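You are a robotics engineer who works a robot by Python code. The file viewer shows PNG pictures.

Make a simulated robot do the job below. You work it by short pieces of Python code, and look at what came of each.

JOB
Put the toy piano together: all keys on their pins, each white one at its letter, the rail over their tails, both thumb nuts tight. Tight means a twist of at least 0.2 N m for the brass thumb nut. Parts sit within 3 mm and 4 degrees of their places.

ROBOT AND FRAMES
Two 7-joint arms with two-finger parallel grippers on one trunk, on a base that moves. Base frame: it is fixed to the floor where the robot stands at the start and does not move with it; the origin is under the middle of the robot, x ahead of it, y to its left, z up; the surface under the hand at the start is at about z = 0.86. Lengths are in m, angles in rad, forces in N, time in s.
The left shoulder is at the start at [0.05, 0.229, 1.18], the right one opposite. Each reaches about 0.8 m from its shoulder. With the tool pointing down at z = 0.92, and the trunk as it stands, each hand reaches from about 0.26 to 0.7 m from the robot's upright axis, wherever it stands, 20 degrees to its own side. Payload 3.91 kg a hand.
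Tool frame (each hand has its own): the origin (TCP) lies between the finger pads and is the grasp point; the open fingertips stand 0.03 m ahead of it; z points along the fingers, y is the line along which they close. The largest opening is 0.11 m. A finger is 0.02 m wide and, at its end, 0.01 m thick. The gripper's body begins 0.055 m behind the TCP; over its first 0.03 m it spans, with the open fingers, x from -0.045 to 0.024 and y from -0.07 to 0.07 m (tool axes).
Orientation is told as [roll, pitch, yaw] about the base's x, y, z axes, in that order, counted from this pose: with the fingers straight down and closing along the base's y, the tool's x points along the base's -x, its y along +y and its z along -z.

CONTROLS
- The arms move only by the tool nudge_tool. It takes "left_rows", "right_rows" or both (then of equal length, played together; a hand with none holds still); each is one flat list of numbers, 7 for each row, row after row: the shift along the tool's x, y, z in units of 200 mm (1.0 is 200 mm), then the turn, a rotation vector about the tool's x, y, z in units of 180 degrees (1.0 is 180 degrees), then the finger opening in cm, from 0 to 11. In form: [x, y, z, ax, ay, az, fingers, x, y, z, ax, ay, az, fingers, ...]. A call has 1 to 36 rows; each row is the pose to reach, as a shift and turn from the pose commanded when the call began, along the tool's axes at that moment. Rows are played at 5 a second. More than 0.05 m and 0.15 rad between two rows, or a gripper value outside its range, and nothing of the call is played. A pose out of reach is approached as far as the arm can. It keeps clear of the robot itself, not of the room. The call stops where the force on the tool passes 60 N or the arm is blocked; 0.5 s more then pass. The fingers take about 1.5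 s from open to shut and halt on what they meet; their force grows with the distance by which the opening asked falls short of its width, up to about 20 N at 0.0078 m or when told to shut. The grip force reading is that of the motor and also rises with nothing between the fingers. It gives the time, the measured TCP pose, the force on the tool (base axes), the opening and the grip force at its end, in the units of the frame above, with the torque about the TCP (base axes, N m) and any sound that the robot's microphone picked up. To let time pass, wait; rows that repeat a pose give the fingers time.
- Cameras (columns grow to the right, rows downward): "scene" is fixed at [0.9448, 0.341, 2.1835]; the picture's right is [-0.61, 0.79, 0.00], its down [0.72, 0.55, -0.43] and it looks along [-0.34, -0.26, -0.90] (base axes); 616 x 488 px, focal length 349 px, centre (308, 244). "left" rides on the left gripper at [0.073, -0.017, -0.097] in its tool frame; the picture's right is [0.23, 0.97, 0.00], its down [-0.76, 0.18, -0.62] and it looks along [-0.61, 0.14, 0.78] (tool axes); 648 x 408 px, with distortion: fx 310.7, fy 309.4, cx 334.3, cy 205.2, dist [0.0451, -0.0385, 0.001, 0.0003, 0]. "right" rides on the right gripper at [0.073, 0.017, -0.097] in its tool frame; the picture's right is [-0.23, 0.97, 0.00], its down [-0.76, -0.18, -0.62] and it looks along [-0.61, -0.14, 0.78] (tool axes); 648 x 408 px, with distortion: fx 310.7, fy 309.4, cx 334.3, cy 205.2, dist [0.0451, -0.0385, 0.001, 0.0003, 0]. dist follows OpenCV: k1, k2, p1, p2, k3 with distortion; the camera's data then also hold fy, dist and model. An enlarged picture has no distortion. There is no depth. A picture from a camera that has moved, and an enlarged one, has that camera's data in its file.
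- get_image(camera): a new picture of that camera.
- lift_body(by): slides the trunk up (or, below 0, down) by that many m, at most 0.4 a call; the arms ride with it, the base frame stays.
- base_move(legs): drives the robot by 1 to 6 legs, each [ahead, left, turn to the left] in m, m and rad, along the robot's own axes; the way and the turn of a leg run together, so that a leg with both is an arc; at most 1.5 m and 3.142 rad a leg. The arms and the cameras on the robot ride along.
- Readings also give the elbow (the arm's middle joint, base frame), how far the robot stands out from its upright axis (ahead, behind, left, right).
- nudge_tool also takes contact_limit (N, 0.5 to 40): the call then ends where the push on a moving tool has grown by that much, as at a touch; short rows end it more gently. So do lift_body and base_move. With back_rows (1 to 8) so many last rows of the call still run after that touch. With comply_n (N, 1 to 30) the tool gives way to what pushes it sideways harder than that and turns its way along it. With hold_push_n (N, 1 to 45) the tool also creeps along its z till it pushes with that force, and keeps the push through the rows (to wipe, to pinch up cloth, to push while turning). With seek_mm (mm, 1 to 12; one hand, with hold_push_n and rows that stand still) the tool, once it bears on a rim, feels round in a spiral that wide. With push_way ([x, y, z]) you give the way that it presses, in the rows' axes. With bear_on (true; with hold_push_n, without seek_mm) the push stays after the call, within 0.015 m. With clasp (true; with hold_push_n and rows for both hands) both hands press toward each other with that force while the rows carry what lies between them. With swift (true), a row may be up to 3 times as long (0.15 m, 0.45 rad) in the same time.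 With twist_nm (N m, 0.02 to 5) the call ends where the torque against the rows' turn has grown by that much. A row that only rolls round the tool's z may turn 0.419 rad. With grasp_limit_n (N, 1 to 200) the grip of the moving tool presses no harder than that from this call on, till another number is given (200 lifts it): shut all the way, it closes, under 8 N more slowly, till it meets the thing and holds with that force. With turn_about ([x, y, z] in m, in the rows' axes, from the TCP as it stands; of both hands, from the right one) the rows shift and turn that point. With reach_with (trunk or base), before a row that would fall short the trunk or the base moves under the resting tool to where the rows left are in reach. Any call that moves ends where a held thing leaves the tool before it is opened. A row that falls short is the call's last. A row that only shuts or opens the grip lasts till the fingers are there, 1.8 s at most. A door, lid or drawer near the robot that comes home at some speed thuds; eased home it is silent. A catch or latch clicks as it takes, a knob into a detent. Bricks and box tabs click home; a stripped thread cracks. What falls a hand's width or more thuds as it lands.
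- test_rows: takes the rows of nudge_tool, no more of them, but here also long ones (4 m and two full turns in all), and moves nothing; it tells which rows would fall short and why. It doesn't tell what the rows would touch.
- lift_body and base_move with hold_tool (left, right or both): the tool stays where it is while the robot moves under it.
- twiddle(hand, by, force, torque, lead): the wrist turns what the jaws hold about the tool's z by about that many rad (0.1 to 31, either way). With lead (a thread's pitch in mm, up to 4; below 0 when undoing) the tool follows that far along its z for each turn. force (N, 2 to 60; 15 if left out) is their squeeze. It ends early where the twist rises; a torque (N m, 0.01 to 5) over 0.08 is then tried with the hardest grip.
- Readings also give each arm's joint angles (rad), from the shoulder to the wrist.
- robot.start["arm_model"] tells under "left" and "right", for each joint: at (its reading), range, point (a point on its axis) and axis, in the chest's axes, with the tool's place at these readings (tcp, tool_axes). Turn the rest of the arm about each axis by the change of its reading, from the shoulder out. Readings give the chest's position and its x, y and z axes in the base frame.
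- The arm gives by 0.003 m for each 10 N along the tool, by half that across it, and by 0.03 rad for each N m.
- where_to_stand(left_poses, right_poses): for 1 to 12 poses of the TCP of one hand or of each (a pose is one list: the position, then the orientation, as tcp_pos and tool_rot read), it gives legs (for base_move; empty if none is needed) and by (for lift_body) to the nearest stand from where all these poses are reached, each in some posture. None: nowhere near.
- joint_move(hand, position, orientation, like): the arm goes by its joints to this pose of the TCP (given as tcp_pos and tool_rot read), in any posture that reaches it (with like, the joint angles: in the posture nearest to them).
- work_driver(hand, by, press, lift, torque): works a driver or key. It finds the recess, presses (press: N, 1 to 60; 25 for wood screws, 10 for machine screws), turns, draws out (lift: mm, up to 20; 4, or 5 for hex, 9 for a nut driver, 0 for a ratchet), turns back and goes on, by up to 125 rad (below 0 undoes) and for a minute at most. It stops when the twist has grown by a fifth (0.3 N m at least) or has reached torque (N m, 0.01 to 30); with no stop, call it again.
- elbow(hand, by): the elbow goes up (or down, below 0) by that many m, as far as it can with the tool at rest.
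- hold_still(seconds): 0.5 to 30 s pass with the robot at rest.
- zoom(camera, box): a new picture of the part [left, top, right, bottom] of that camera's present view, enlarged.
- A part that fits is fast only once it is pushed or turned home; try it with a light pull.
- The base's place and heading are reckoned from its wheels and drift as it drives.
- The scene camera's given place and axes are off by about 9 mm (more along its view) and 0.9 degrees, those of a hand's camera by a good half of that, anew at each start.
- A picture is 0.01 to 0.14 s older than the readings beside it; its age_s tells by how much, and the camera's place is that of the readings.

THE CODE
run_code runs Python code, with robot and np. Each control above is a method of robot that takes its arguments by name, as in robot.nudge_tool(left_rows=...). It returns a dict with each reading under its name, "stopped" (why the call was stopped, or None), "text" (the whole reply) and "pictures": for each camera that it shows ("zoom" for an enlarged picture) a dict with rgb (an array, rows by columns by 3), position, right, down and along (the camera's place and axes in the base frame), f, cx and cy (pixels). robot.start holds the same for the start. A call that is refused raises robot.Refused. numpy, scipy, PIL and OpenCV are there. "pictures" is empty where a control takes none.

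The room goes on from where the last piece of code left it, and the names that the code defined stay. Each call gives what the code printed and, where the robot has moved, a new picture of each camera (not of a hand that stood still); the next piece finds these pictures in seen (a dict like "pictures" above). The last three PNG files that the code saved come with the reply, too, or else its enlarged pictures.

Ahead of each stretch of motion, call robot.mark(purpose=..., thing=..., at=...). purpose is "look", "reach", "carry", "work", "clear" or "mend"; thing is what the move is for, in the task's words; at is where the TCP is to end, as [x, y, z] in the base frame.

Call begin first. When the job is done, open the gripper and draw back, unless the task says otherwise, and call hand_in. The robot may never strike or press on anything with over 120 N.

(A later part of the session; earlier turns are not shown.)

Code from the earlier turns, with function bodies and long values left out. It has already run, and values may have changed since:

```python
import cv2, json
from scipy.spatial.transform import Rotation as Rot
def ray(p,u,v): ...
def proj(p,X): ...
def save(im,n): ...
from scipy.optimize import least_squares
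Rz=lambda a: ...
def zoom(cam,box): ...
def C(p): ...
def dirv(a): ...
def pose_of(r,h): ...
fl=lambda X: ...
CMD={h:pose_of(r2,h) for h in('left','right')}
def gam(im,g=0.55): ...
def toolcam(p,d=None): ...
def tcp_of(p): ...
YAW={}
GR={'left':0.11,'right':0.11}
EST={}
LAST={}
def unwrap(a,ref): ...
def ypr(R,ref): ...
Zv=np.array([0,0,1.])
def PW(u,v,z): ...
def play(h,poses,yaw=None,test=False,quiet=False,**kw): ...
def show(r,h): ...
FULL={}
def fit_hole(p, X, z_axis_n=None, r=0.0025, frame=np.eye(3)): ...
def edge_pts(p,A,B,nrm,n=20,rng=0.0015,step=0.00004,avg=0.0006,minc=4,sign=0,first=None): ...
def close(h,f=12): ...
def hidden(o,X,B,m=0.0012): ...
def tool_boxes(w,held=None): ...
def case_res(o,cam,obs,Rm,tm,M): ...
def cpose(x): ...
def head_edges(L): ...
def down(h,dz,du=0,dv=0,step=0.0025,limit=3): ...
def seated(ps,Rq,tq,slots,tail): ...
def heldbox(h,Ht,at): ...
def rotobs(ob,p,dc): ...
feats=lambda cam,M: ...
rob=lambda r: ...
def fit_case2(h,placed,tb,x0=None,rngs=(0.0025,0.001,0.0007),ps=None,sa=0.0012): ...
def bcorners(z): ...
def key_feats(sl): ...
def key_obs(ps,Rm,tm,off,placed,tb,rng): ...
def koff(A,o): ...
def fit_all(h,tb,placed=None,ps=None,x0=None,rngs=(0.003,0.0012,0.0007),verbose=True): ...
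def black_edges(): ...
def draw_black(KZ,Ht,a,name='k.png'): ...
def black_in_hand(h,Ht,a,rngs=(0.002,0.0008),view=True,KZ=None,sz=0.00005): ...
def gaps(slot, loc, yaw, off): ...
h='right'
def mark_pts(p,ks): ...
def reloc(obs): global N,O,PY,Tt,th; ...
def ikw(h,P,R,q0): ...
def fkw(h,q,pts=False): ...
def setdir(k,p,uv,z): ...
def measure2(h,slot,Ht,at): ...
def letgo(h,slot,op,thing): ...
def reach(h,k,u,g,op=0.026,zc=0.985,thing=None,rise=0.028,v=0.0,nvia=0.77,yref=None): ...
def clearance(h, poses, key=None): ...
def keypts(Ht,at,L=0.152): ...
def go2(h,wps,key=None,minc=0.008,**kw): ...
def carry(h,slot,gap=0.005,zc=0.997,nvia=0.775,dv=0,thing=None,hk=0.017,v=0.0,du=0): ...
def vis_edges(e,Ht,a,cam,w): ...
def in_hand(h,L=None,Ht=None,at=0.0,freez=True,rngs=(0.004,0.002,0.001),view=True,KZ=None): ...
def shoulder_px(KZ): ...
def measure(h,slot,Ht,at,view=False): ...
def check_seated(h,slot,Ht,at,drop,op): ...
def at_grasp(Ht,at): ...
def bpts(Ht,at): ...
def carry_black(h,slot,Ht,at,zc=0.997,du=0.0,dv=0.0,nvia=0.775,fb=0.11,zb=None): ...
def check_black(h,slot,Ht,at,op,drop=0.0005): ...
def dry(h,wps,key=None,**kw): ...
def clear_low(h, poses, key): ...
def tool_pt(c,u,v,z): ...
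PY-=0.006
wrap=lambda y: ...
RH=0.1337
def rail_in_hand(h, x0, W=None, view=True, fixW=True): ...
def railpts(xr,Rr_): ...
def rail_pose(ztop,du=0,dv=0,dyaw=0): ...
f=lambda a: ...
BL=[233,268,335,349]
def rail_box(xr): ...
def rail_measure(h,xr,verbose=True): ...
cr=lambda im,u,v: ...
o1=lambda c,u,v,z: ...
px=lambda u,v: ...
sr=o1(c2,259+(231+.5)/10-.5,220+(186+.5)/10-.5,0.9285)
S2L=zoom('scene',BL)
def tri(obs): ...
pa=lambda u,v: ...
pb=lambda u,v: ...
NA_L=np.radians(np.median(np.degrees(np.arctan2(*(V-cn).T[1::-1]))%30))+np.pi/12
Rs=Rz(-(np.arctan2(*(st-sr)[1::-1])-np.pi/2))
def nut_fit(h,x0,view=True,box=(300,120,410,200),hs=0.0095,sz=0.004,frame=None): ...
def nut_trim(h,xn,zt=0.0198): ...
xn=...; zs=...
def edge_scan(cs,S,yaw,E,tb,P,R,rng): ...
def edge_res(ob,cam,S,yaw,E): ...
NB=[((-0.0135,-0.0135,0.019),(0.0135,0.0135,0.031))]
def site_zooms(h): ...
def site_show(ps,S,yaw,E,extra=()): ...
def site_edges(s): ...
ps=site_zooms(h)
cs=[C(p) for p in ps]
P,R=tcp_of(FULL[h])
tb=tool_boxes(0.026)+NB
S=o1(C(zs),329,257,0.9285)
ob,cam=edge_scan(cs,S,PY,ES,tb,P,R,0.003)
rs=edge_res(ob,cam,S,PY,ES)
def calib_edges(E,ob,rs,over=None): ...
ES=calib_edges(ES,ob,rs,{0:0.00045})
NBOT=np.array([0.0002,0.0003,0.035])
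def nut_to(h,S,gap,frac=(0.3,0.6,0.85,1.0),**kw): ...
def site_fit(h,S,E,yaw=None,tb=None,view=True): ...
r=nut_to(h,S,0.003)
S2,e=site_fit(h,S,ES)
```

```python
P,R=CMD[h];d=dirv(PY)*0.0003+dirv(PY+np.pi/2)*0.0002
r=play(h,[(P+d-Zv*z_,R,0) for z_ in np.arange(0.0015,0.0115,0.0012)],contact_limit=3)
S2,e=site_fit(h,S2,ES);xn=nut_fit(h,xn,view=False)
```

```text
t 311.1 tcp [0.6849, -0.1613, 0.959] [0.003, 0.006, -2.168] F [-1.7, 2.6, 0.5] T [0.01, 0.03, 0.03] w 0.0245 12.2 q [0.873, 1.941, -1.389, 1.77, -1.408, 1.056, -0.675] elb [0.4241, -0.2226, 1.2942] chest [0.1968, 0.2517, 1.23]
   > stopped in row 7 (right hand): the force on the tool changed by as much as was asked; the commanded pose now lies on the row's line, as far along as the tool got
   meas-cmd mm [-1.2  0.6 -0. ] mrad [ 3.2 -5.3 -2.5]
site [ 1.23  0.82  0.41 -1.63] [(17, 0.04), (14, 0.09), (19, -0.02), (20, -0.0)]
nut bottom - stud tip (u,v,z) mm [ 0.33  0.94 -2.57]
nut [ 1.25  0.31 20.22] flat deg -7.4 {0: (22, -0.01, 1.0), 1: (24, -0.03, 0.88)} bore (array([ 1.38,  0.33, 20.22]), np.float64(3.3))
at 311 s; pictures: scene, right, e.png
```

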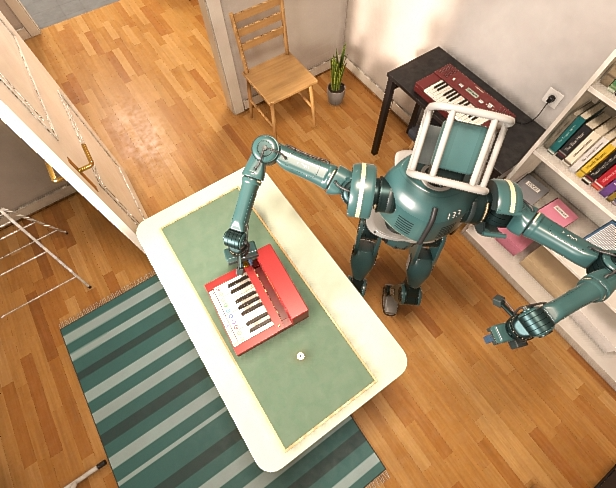

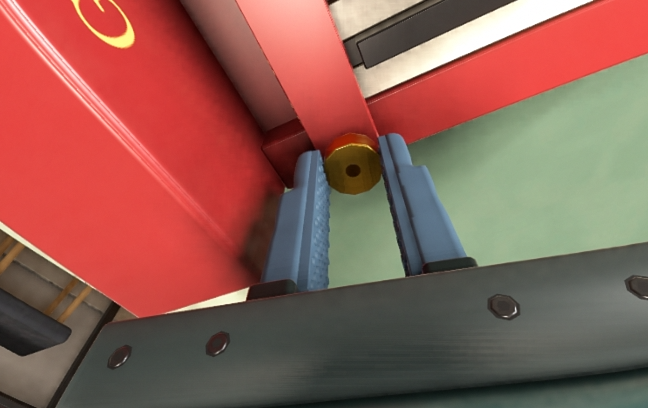

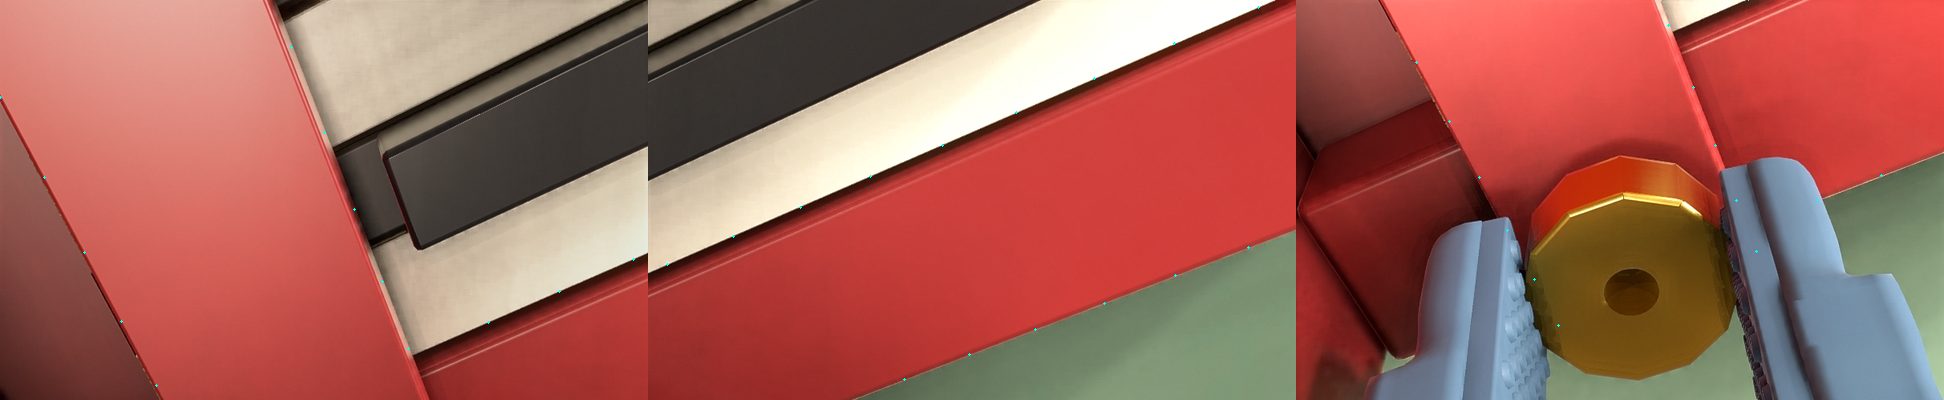

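```python
xn=nut_fit(h,xn,view=True)
a=zoom('scene',[195,215,297,296]);save(a['rgb'],'s.png')
print(r['text'])
```

```text
nut [ 1.25  0.31 20.22] flat deg -7.4 {0: (22, -0.01, 1.0), 1: (24, -0.03, 0.88)} bore (array([ 1.38,  0.33, 20.22]), np.float64(3.3))
time_s: 311.1
left_tcp_pos: [0.4566, 0.6614, 1.1217]
left_tool_rot: [0.0, -0.001, 0.864]
left_ft_force: [0.5, -0.4, -0.4]
left_wrist_torque: [-0.01, 0.03, 0.02]
left_width: 0.0398
left_grasp_force: 0.1
left_joint angles: [1.843, 0.976, -1.641, 1.937, -1.374, 1.66, -1.798]
left_elbow: [0.1834, 0.7808, 1.2787]
right_tcp_pos: [0.6849, -0.1613, 0.959]
right_tool_rot: [0.003, 0.006, -2.168]
right_ft_force: [-1.7, 2.6, 0.5]
right_wrist_torque: [0.01, 0.03, 0.03]
right_width: 0.0245
right_grasp_force: 12.2
right_joint angles: [0.873, 1.941, -1.389, 1.77, -1.408, 1.056, -0.675]
right_elbow: [0.4241, -0.2226, 1.2942]
right joints allow a turn about the tool's z of: [3.665, -2.269]
trunk travel left (down, up): [-0.451, 0.052]
robot x, y, heading: [0.1968, 0.2595, 0.483]
stands out: [0.468, 0.295, 0.538, 0.654]
chest position: [0.1968, 0.2517, 1.23]
chest axes: [[0.8837, 0.4681, 0.0], [-0.4681, 0.8837, -0.0003], [-0.0002, 0.0003, 1.0]]
stops so far: 1
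stopped in row 7 (right hand): the force on the tool changed by as much as was asked; the commanded pose now lies on the row's line, as far along as the tool got
at 311 s; pictures: n.png, s.png
```

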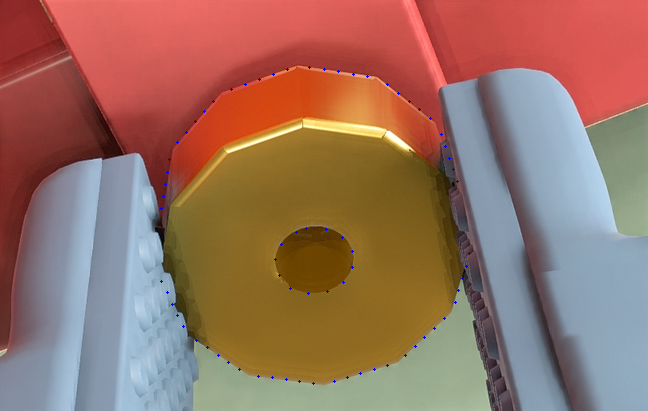

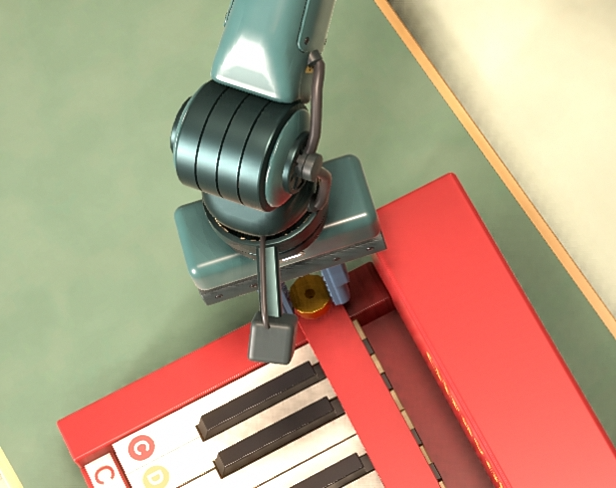

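```python
ca_=C(a);k=12;im=cv2.resize(gam(a['rgb'],0.7)[263:323,279:339],None,fx=k,fy=k,interpolation=cv2.INTER_CUBIC)
for zz,col in((0.939,(255,0,0)),(0.941,(0,255,0)),(0.943,(0,0,255))):
    for rad in(0.0033,0.0132):
        for t in np.arange(0,6.28,0.26):
            u,v=proj(ca_,np.r_[sr[:2],zz]+dirv(t)*rad);cv2.circle(im,(int((u-279+.5)*k),int((v-263+.5)*k)),2,col,-1)
save(im,'s.png')
for zz in(0.939,0.941,0.943):
    hl=fit_hole(ca_,np.r_[sr[:2],zz],r=0.0033);print(zz,((hl[0]-sr)@Rs.T*1e3).round(2),hl[1:])
```

```text
0.939 [ 0.07  0.7  10.5 ] (np.float64(0.003278503952555451), 24)
0.941 [ 0.14  1.54 12.5 ] (np.float64(0.003273340968983291), 24)
0.943 [ 0.19 -0.06 14.5 ] (np.float64(0.0034206630391966837), 18)
at 311 s; pictures: s.png
```

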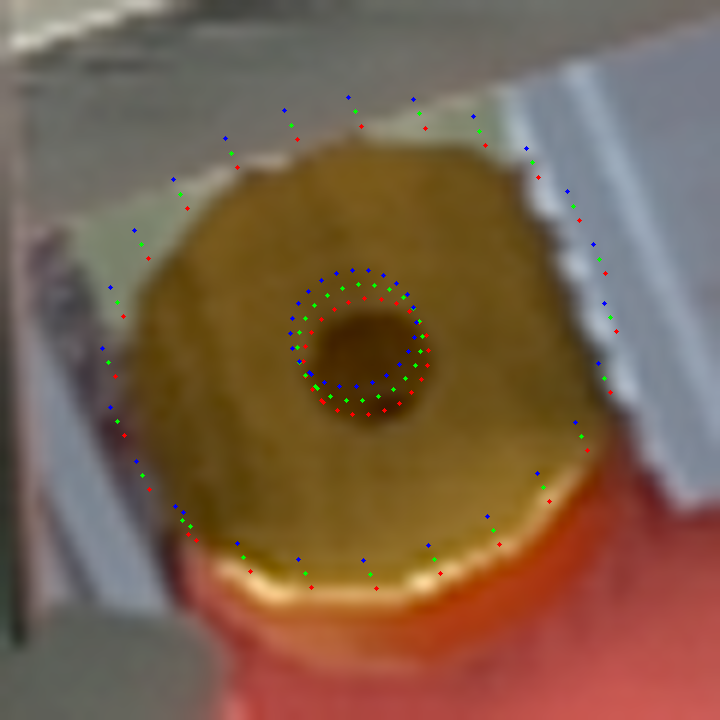

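```python
robot.mark(purpose='work',thing='thumb nut',at=fl(EST[h][0]))
def resync(h,r,yaw=None):
    LAST[h]=r;p=robot.get_image(camera=h)['pictures'][h];p['cam']=h;FULL[h]=p
    P,R=pose_of(r,h);P2,R2=tcp_of(p);EST[h]=(0.6*P2+0.4*P,Rot.from_matrix([R,R2]).mean().as_matrix());CMD[h]=EST[h];YAW[h]=ypr(CMD[h][1],YAW[h] if yaw is None else yaw)[0];show(r,h)
Ft=EST[h][1].T@np.array([-1.7,2.6,0])*0.00012
rows=[]
for i in range(1,23): rows+=[float(Ft[0]/0.2),float(Ft[1]/0.2),0,0,0,i*0.14/np.pi,0]
z0=EST[h][0][2]
r=robot.nudge_tool(right_rows=rows,turn_about=[0.0011,0.0002,0],hold_push_n=3,twist_nm=0.15)
resync(h,r,YAW[h]-3.08);print(r['text'].split('stops so far')[1])
xn=nut_fit(h,[0.001,0.0003,0.0202])
```

```text
t 315.9 tcp [0.6835, -0.1603, 0.9595] [-0.005, 0.001, 1.036] F [-3.9, -4.1, 1.0] T [-0.09, 0.05, 0.02] w 0.0245 12.0 q [0.571, 1.97, -1.21, 1.773, -1.309, 0.939, 2.384] elb [0.4416, -0.2122, 1.3234] chest [0.1965, 0.2511, 1.23]
: 1
nut [ 1.45  0.34 19.87] flat deg -7.4 {0: (23, -0.02, 1.0), 1: (23, -0.01, 0.91)} bore (array([ 1.56,  0.32, 19.87]), np.float64(3.29))
at 316 s; pictures: scene, right, n.png
```

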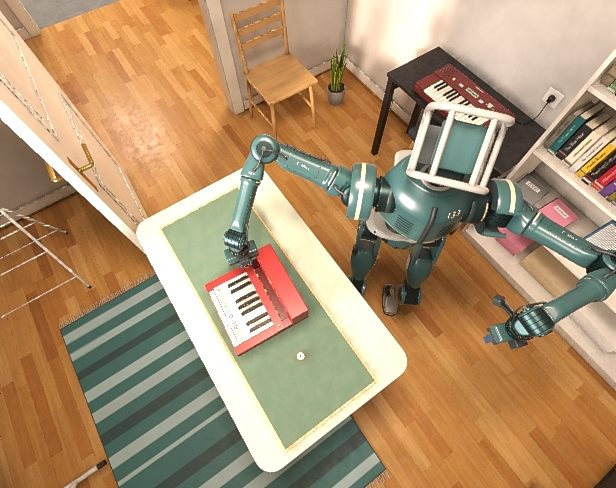

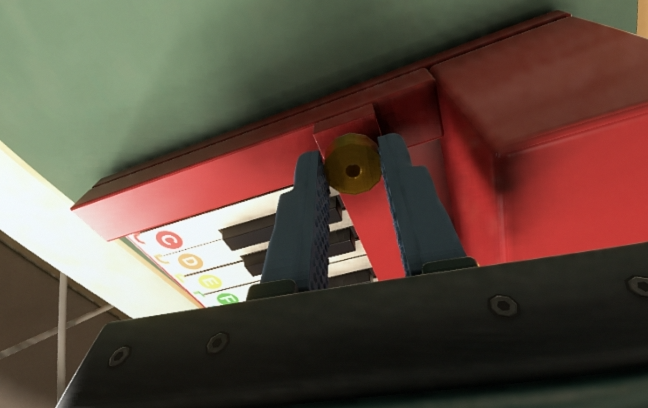

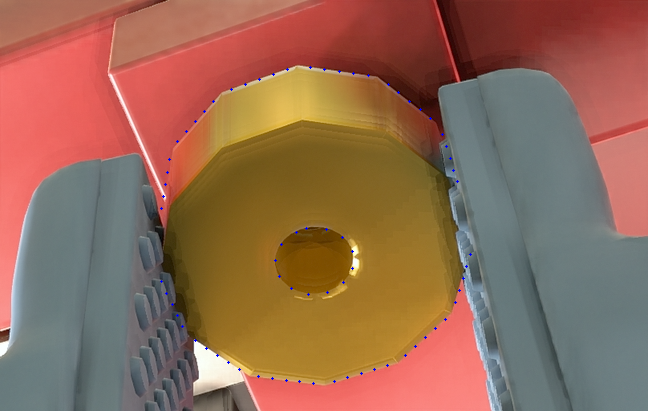

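```python
P,R=CMD[h]
r=play(h,[(P+R@[0.0008,0,0],R,0.034),(P+R@[0.0021,0.0001,0],R,0.034)])
xn=nut_fit(h,[0.0,0.0003,0.0202]);print('nut top world',tcp_of(FULL[h])[0]+tcp_of(FULL[h])[1]@xn[:3])
zz_=zoom(h,[280,80,420,168]);save(gam(zz_['rgb'],0.7),'z.png')
```

```text
t 317.2 tcp [0.6845, -0.1623, 0.9591] [-0.009, -0.005, 1.037] F [0.3, -0.6, -0.3] T [-0.01, 0.02, -0.02] w 0.0337 0.1 q [0.572, 1.974, -1.213, 1.772, -1.302, 0.93, 2.374] elb [0.4399, -0.211, 1.3233] chest [0.197, 0.2514, 1.23]
   meas-cmd mm [ 2.5  1.  -0.1] mrad [ 4.4 -5.5  1.9]
nut [ 1.8   1.26 20.19] flat deg -7.4 {0: (30, -0.01, 0.97), 1: (30, -0.01, 0.8)} bore (array([ 1.87,  1.22, 20.19]), np.float64(3.29))
nut top world [ 0.68425511 -0.16191135  0.93948031]
at 317 s; pictures: scene, right, n.png, z.png
```

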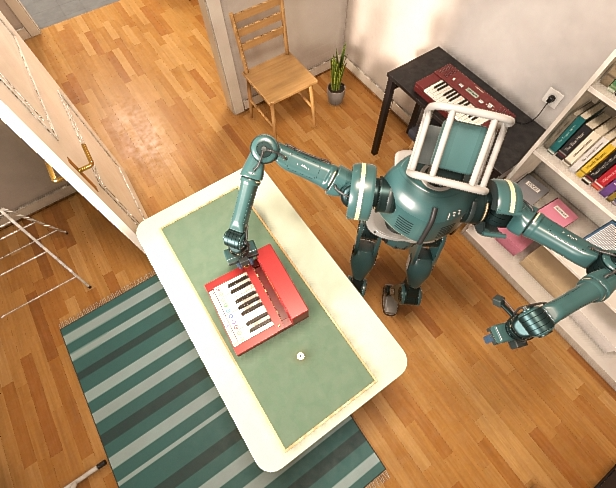

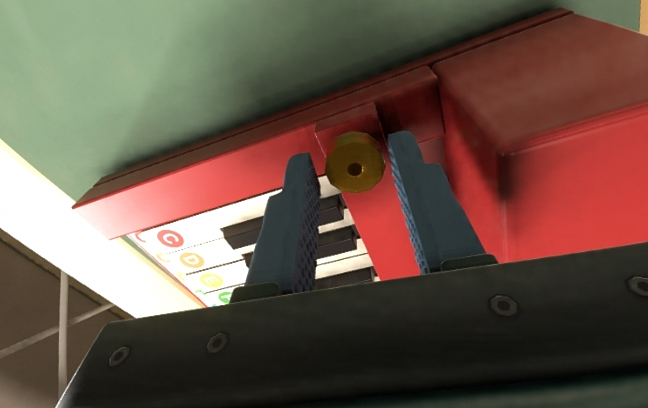

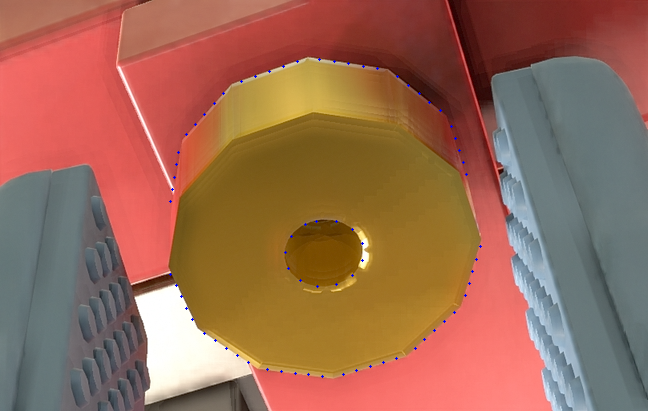

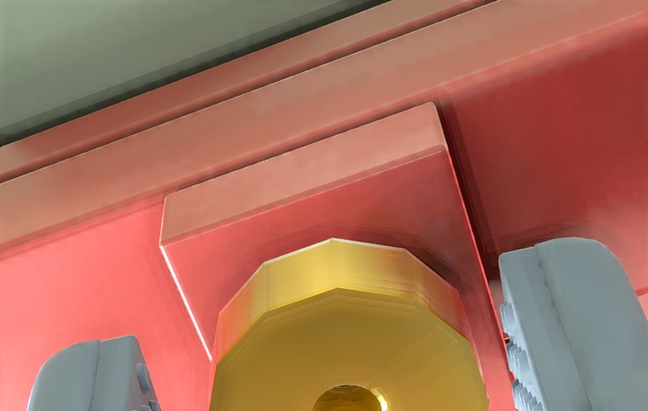

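```python
P,R=CMD[h];Pn=P+R@[0.0017,0.0010,0]
r=play(h,[(Pn,R,0.034)]+[(Pn,R@Rz(-2.747*i/7),0.034) for i in range(1,8)],yaw=YAW[h]+2.747)
xn=nut_fit(h,[0.0,0.0003,0.0202]);print('nut top world',tcp_of(FULL[h])[0]+tcp_of(FULL[h])[1]@xn[:3])
S3,e=site_fit(h,S2,ES,view=False);P,R=tcp_of(FULL[h]);print('nut top - tip',((P+R@xn[:3]-S3)@Rz(PY)*1e3).round(2))
```

```text
t 319.2 tcp [0.6835, -0.164, 0.9594] [0.002, 0.009, -2.497] F [-0.2, 0.1, 0.1] T [-0.02, 0.03, 0.0] w 0.0337 0.1 q [0.742, 1.958, -1.314, 1.772, -1.36, 1.0, -0.365] elb [0.4322, -0.2173, 1.3053] chest [0.1977, 0.2522, 1.2288]
   meas-cmd mm [2.7 0.6 0.3] mrad [ 6.4 -4.1  3.9]
nut [-9.65 -1.71 36.58] flat deg -0.5 {0: (26, -0.02, 0.38), 1: (25, -0.0, 0.56)} bore (array([-6.94, -2.09, 36.58]), np.float64(3.59))
nut top world [ 0.67586831 -0.16662792  0.9235289 ]
site [-1.61  1.57 -0.77  0.37] [(22, -0.07), (18, -0.29), (18, 0.2), (11, -0.06)]
nut bottom - stud tip (u,v,z) mm [ 1.25 -1.68 -2.98]
nut top - tip [-5.32 -9.27 -4.65]
at 319 s; pictures: scene, right, n.png
```

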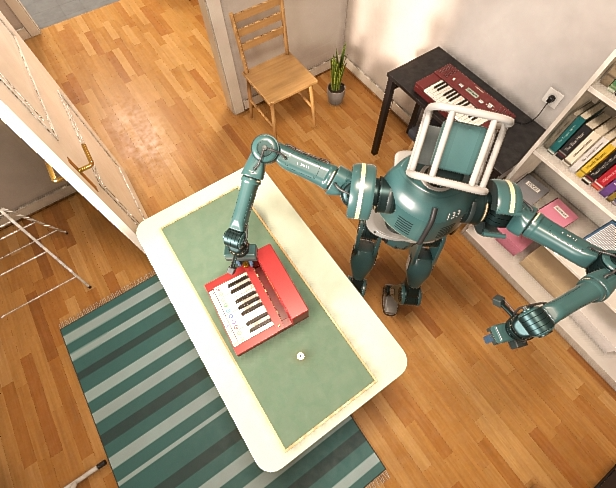

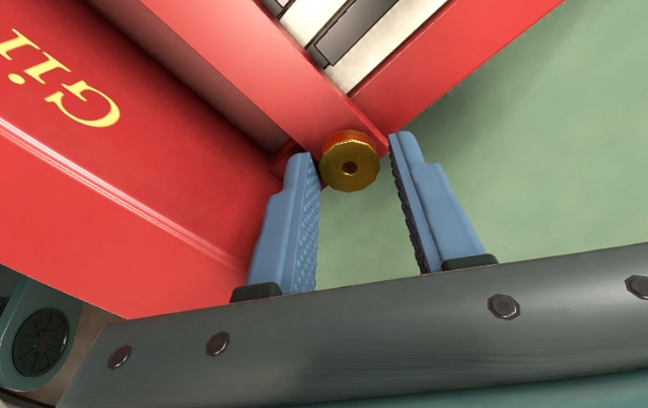

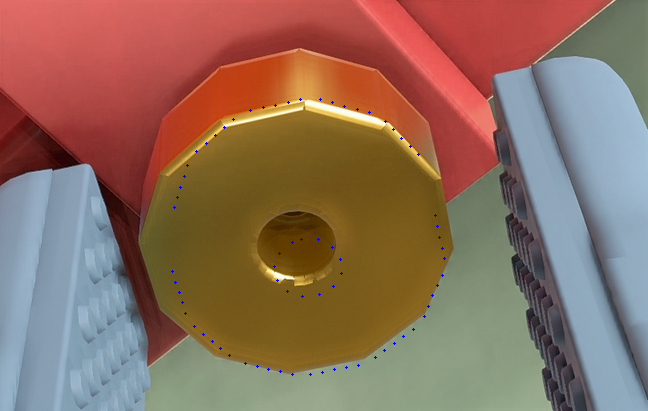

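```python
def nut_fit2(h,uv=None,z=0.0202,**kw):
    p=zoom(h,[300,120,410,200]);c=toolcam(p)
    x0=tool_pt(c,*uv,z);hl=fit_hole(c,x0,r=0.0033)
    return nut_fit(h,hl[0] if hl else x0,sz=0.001,**kw)
xn=nut_fit2(h,(297,245));P,R=tcp_of(FULL[h]);print('nut top world',P+R@xn[:3],'rel tip',((P+R@xn[:3]-S3)@Rz(PY)*1e3).round(2))
```

```text
nut [ 3.28 -0.84 19.71] flat deg -0.5 {0: (35, -0.02, 0.86), 1: (25, 0.01, 0.92)} bore (array([ 3.54, -0.77, 19.71]), np.float64(3.24))
nut top world [ 0.68659912 -0.15959396  0.94049984] rel tip [ 1.67  1.49 12.32]
at 319 s; pictures: n.png
```

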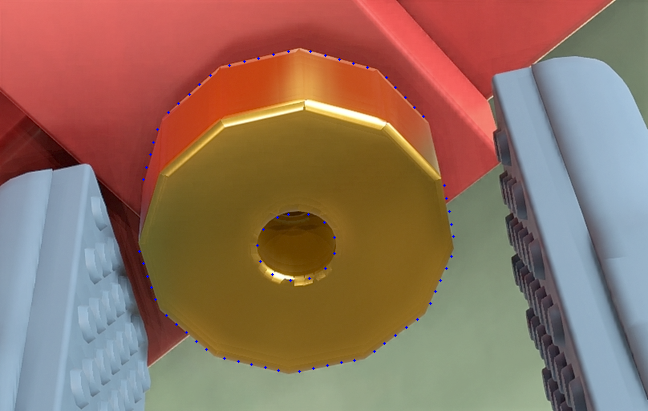

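```python
NAP=0.01328
xn=nut_fit2(h,(297,245),z=0.0225,view=False,hs=0.0097)
P,R=CMD[h]
r=play(h,[(P+R@[xn[0],xn[1],xn[2]-0.021],R,0.034)])
xn=nut_fit(h,[0,0,0.021,xn[3]],hs=0.0097,sz=0.002)
S3,e=site_fit(h,S3,ES,view=False);P,R=tcp_of(FULL[h]);print('nut top world',P+R@xn[:3],'rel tip',((P+R@xn[:3]-S3)@Rz(PY)*1e3).round(2))
```

```text
nut [ 1.77 -1.06 22.19] flat deg -0.4 {0: (35, -0.03, 0.86), 1: (25, 0.0, 0.88)} bore (array([ 2.03, -0.99, 22.19]), np.float64(3.3))
t 319.7 tcp [0.6857, -0.1628, 0.958] [0.002, 0.008, -2.502] F [0.4, 0.1, -0.4] T [0.0, -0.02, -0.04] w 0.0337 0.2 q [0.74, 1.95, -1.311, 1.766, -1.363, 1.002, -0.358] elb [0.4353, -0.216, 1.303] chest [0.1978, 0.2522, 1.2288]
   meas-cmd mm [ 4.3 -1.2  0.1] mrad [ 6.4 -2.7 -0.2]
nut [-0.04 -1.05 20.97] flat deg -0.2 {0: (35, -0.03, 0.86), 1: (25, 0.0, 0.84)} bore (array([ 0.23, -0.97, 20.97]), np.float64(3.3))
site [ 0.81 -1.38 -0.5  -3.79] [(22, -0.05), (19, -0.19), (18, 0.21), (11, -0.06)]
nut bottom - stud tip (u,v,z) mm [ 2.27  0.05 -3.86]
nut top world [ 0.68630017 -0.1616305   0.93783926] rel tip [ 0.92  0.44 10.17]
at 320 s; pictures: scene, n.png
```

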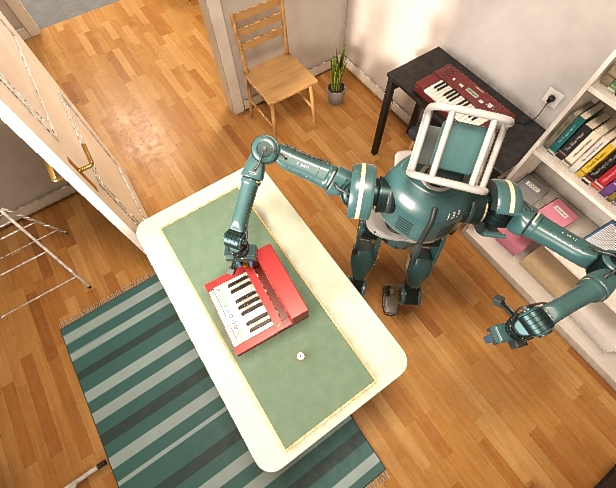

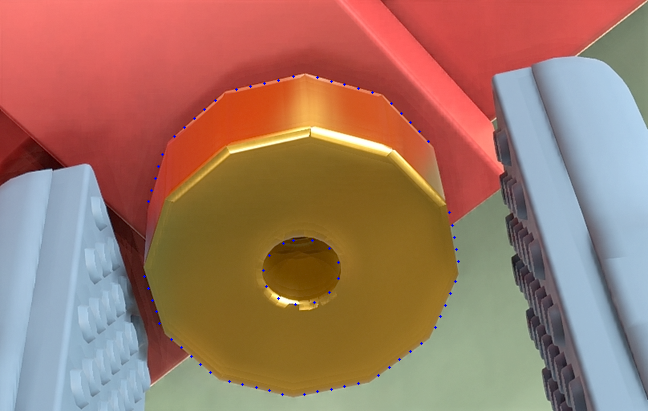

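```python
robot.mark(purpose='work',thing='thumb nut',at=fl(EST[h][0]-Zv*0.004))
r=robot.twiddle(hand=h,by=12.6,force=15,torque=0.3,lead=1.0)
resync(h,r);print(r['text'].split('stops so far')[1],r['stopped'])
zz_=zoom(h,[300,120,410,200]);save(gam(zz_['rgb'],0.7),'z.png')
```

```text
t 365.5 tcp [0.684, -0.1613, 0.9557] [-0.01, 0.004, -2.544] F [0.1, 0.1, -0.9] T [0.03, -0.02, -0.02] w 0.0412 0.1 q [0.377, 2.002, -1.108, 1.763, -1.196, 0.855, -0.377] elb [0.4564, -0.1989, 1.3398] chest [0.1977, 0.2522, 1.2288]
   > right_mean force: [-0.22, -0.16, -0.09]
   > fingers rolled: 12.601
   > strokes: 6
: 1
fingers rolled: 12.601
strokes: 6 None
at 366 s; pictures: scene, right, z.png
```

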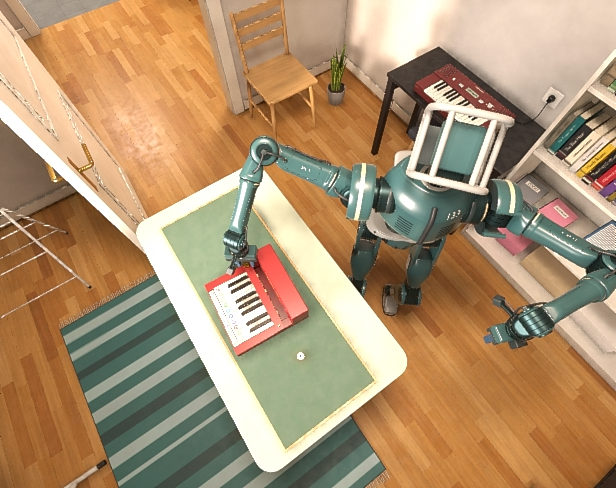

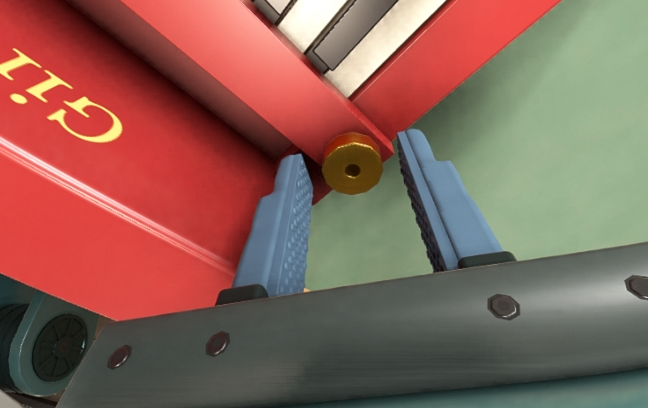

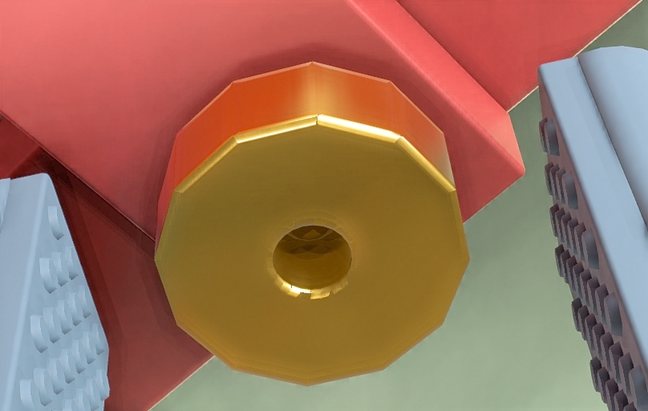

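```python
xn=nut_fit2(h,(312,258),z=0.021,hs=0.0097,view=False)
S3,e=site_fit(h,S3,ES,view=False);P,R=tcp_of(FULL[h]);print('nut top world',P+R@xn[:3],'rel tip',((P+R@xn[:3]-S3)@Rz(PY)*1e3).round(2))
S3L=zoom('scene',BL);dif=np.abs(S3L['rgb'].astype(float)-S2L['rgb']).mean(2);save(np.hstack([S3L['rgb'],np.dstack([np.clip(dif*4,0,255)]*3).astype(np.uint8)]),'s.png')
```

```text
nut [ 0.66  0.1  21.34] flat deg -1.6 {0: (35, -0.0, 0.86), 1: (25, 0.01, 0.84)} bore (array([ 0.9 ,  0.12, 21.34]), np.float64(3.29))
site [-0.97  0.28  0.29 -6.19] [(24, -0.04), (19, -0.08), (17, 0.4), (11, -0.13)]
nut bottom - stud tip (u,v,z) mm [ 1.22  0.14 -4.97]
nut top world [ 0.68577254 -0.16141638  0.93665743] rel tip [1.35 0.56 8.69]
at 366 s; pictures: s.png
```

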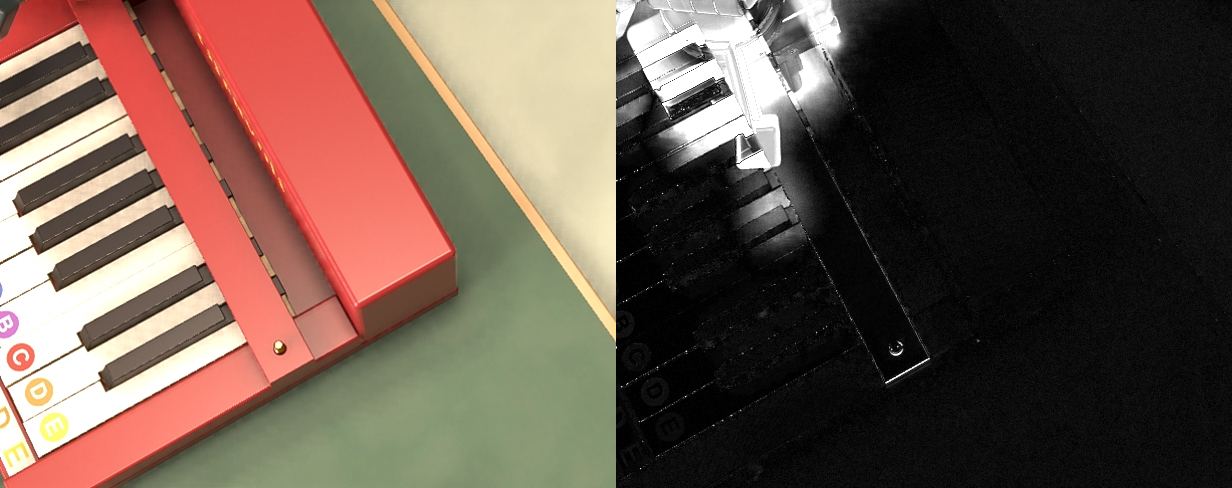

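```python
r=robot.twiddle(hand=h,by=28,force=15,torque=0.3,lead=1.0)
resync(h,r);print(r['text'].split('stops so far')[1],r['stopped'])
zz_=zoom(h,[280,90,430,200]);save(gam(zz_['rgb'],0.7),'z.png')
```

```text
t 411.7 tcp [0.6843, -0.1609, 0.9539] [-0.007, 0.001, 2.102] F [0.2, -1.0, 0.3] T [0.02, 0.03, -0.03] w 0.041 0.0 q [-0.195, 2.187, -0.901, 1.772, -0.696, 0.555, 0.963] elb [0.5111, -0.1353, 1.3881] chest [0.1977, 0.2522, 1.2288]
   > right_mean force: [-0.23, 0.14, 0.13]
   > fingers rolled: 12.095
   > strokes: 6
   > stopped: the twist at the wrist rose to the torque asked for
: 1
fingers rolled: 12.095
strokes: 6
stopped: the twist at the wrist rose to the torque asked for the twist at the wrist rose to the torque asked for
at 412 s; pictures: scene, right, z.png
```

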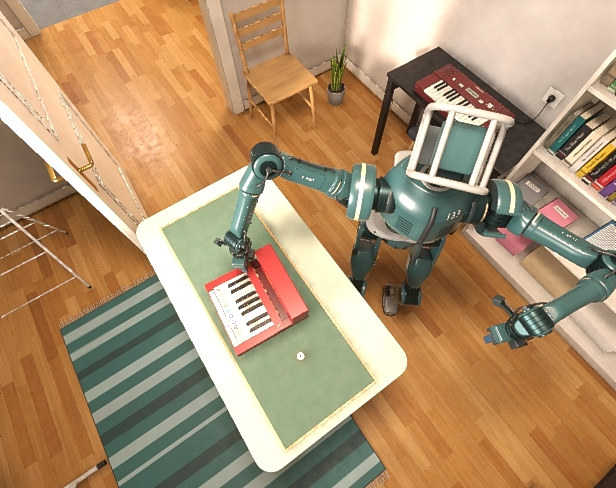

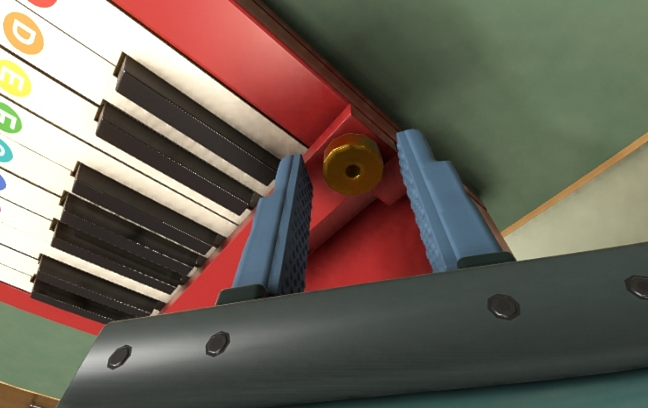

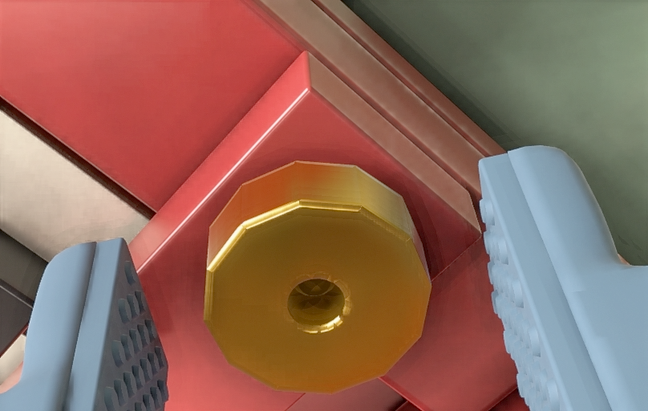

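```python
xn=nut_fit2(h,(318,270),z=0.021,hs=0.0097,view=False);P,R=tcp_of(FULL[h]);print('right nut top',P+R@xn[:3])
YAW[h]=unwrap(YAW[h],-4.18);y0=YAW[h];P0=CMD[h][0]
y=min((NA_L+k*np.pi/6 for k in range(-12,0)),key=lambda t:abs(t+2.8));dy=y-y0;print(y0,y)
G=np.array([0.8264,0.2047,0.884+0.0215]);pr=ypr(CMD[h][1],y0)
robot.mark(purpose='clear',thing='thumb nut',at=fl(P0+Zv*0.025))
robot.mark(purpose='reach',thing='thumb nut',at=fl(G))
M=PW(0.02,0.06,0.992);A=P0+0.14*(M-P0);A[2]=0.988;Bq=G+0.2*(M-G);Bq[2]=0.972
wps=[(P0+Zv*0.022,(y0,pr[1]*0.7,pr[2]*0.7),GR[h] if GR[h]>0.04 else 0.041),(A,y0+0.07*dy,0.041),(M,y0+0.55*dy,0.042),(Bq,y0+0.95*dy,0.042),(G+Zv*0.028,y,0.042),(G,y,0.042)]
GR[h]=0.041
r=go2(h,wps)
if r: zz_=zoom(h,[300,120,410,200]);save(gam(zz_['rgb'],0.7),'z.png')
```

```text
nut [ 0.35  0.08 21.3 ] flat deg -11.1 {0: (30, -0.0, 0.9), 1: (30, -0.01, 0.87)} bore (array([4.20e-01, 2.00e-02, 2.13e+01]), np.float64(3.36))
right nut top [ 0.68496805 -0.1613418   0.93229687]
-4.180464897169453 -2.808828706588588
clearance 22 mm at row 0 of 16 [-0.01  0.03  0.  ]
t 417.1 tcp [0.8255, 0.206, 0.9064] [-0.003, 0.0, -2.805] F [0.6, 0.2, 0.6] T [-0.05, 0.01, -0.01] w 0.041 0.0 q [0.988, 0.78, -1.031, 1.286, -1.983, 1.55, 0.548] elb [0.6213, -0.0145, 1.1093] chest [0.1977, 0.2521, 1.2284]
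   meas-cmd mm [0.5 1.7 1.1] mrad [2.9 0.8 3.6]
at 417 s; pictures: scene, right, z.png
```

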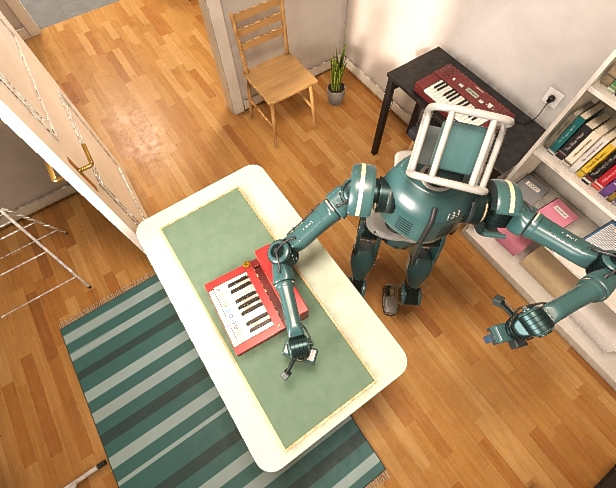

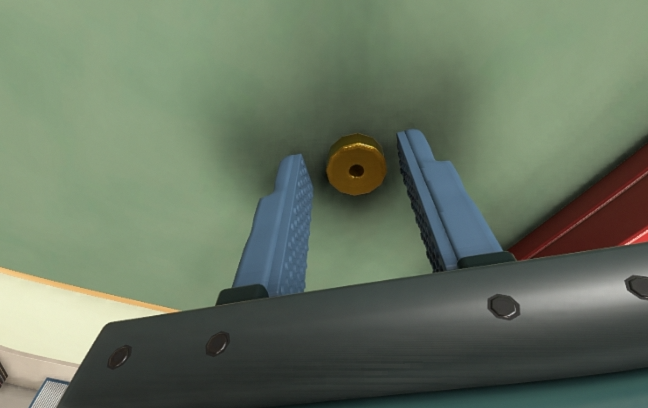

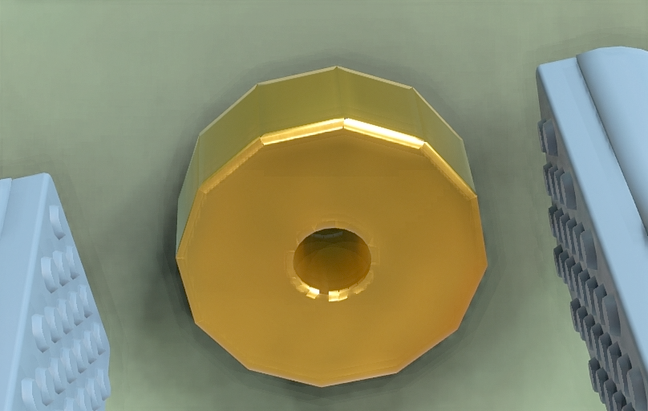

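```python
xn=nut_fit2(h,(333,260),z=0.0225,hs=0.0097,view=True);P,R=tcp_of(FULL[h]);print('nut top',P+R@xn[:3])
```

```text
nut [-1.25  1.54 23.18] flat deg 0.1 {0: (35, -0.02, 1.0), 1: (25, 0.02, 0.92)} bore (array([-0.86,  1.59, 23.18]), np.float64(3.3))
nut top [0.82668797 0.2047949  0.88352647]
at 417 s; pictures: n.png
```

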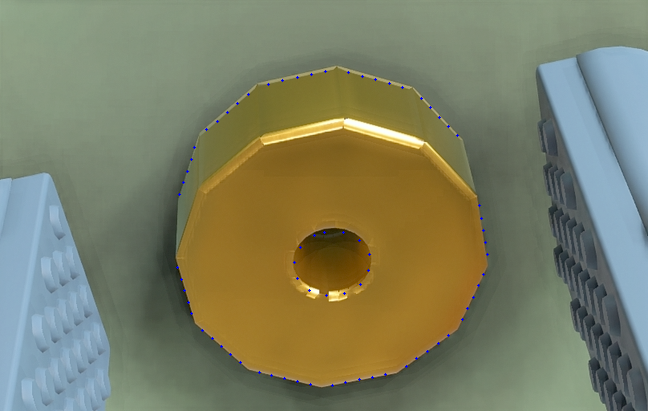

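```python
r=nut_trim(h,np.array([-0.0012,0.0015,0.0232,0]),zt=0.021)
xn=nut_fit(h,[0,0,0.021,0],hs=0.0097,sz=0.002,view=False)
if abs(xn[0])<0.0009:
    r=close(h,f=15);xn=nut_fit(h,[xn[0],0,xn[2],0],hs=0.0097,sz=0.001)
```

```text
t 417.5 tcp [0.8235, 0.2042, 0.904] [-0.004, 0.002, -2.808] F [0.8, 0.6, -0.4] T [0.0, -0.03, 0.02] w 0.041 0.1 q [0.981, 0.787, -1.031, 1.292, -1.983, 1.545, 0.55] elb [0.6219, -0.0169, 1.1102] chest [0.1977, 0.252, 1.2284]
   meas-cmd mm [0.3 1.7 1.2] mrad [ 4.4 -1.   1.1]
nut [ 0.21  0.57 20.88] flat deg 0.1 {0: (35, -0.02, 1.0), 1: (25, 0.01, 0.92)} bore (array([ 0.62,  0.62, 20.88]), np.float64(3.3))
t 418.5 tcp [0.8235, 0.2042, 0.9041] [-0.004, 0.004, -2.808] F [1.3, -0.4, 0.9] T [0.0, -0.02, -0.01] w 0.0261 13.4 q [0.981, 0.787, -1.031, 1.293, -1.984, 1.545, 0.55] elb [0.6219, -0.0169, 1.1102] chest [0.1977, 0.2522, 1.2284]
   > right_mean force: [0.28, 0.17, -0.07]
   meas-cmd mm [0.4 1.8 1.2] mrad [ 4.6 -2.2  1.1]
nut [ 0.34  0.06 20.76] flat deg 0.3 {0: (25, -0.0, 0.96), 1: (25, 0.01, 0.92)} bore (array([ 0.72,  0.13, 20.76]), np.float64(3.31))
at 419 s; pictures: scene, right, n.png
```

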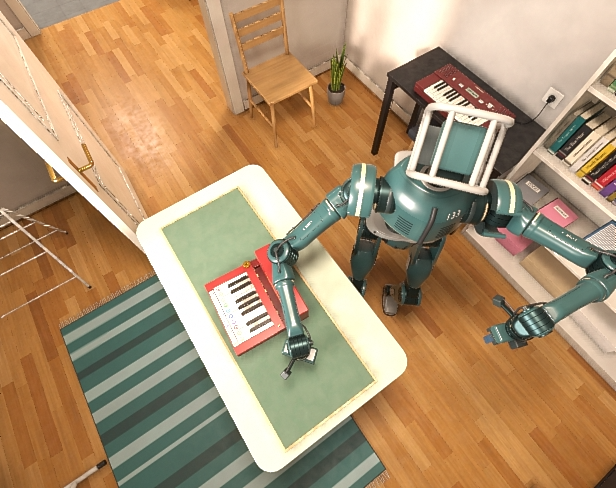

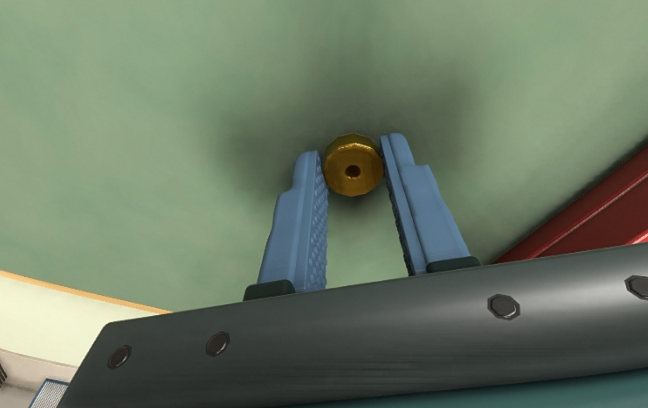

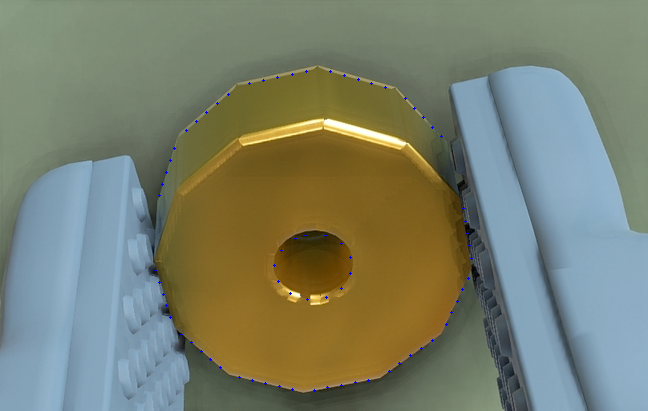

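```python
P0=CMD[h][0];y0=YAW[h];T=PW(0.001,RH,0.997)
robot.mark(purpose='carry',thing='thumb nut',at=fl(PW(0,RH,0.958)))
M=(P0+T)/2;M[2]=0.985;A=P0+0.14*(M-P0);A[2]=0.952
r=go2(h,[(P0+Zv*0.022,y0,0),(A,y0,0),(M,y0,0),(T,y0,0)],slow_end=2)
if r:
    xn=nut_fit(h,xn,view=False,hs=0.0097,sz=0.0005)
    zs=zoom(h,[280,70,420,158]);save(zs['rgb'],'n.png')
```

```text
clearance 20 mm at row 6 of 7 [-0.01 -0.03  0.03]
t 420.3 tcp [0.7917, 0.0817, 1.0003] [-0.002, 0.0, -2.808] F [-0.7, -0.8, -0.1] T [-0.02, 0.0, 0.01] w 0.0261 13.5 q [0.951, 1.213, -0.906, 1.644, -1.77, 1.658, 0.504] elb [0.5769, -0.1299, 1.1664] chest [0.1977, 0.2521, 1.2284]
   meas-cmd mm [-0.1 -0.5  2.9] mrad [1.  0.2 1.8]
nut [ 0.93  0.14 20.02] flat deg 0.2 {0: (25, 0.01, 0.92), 1: (25, 0.01, 0.88)} bore (array([ 1.21,  0.18, 20.02]), np.float64(3.28))
at 420 s; pictures: scene, right, n.png
```

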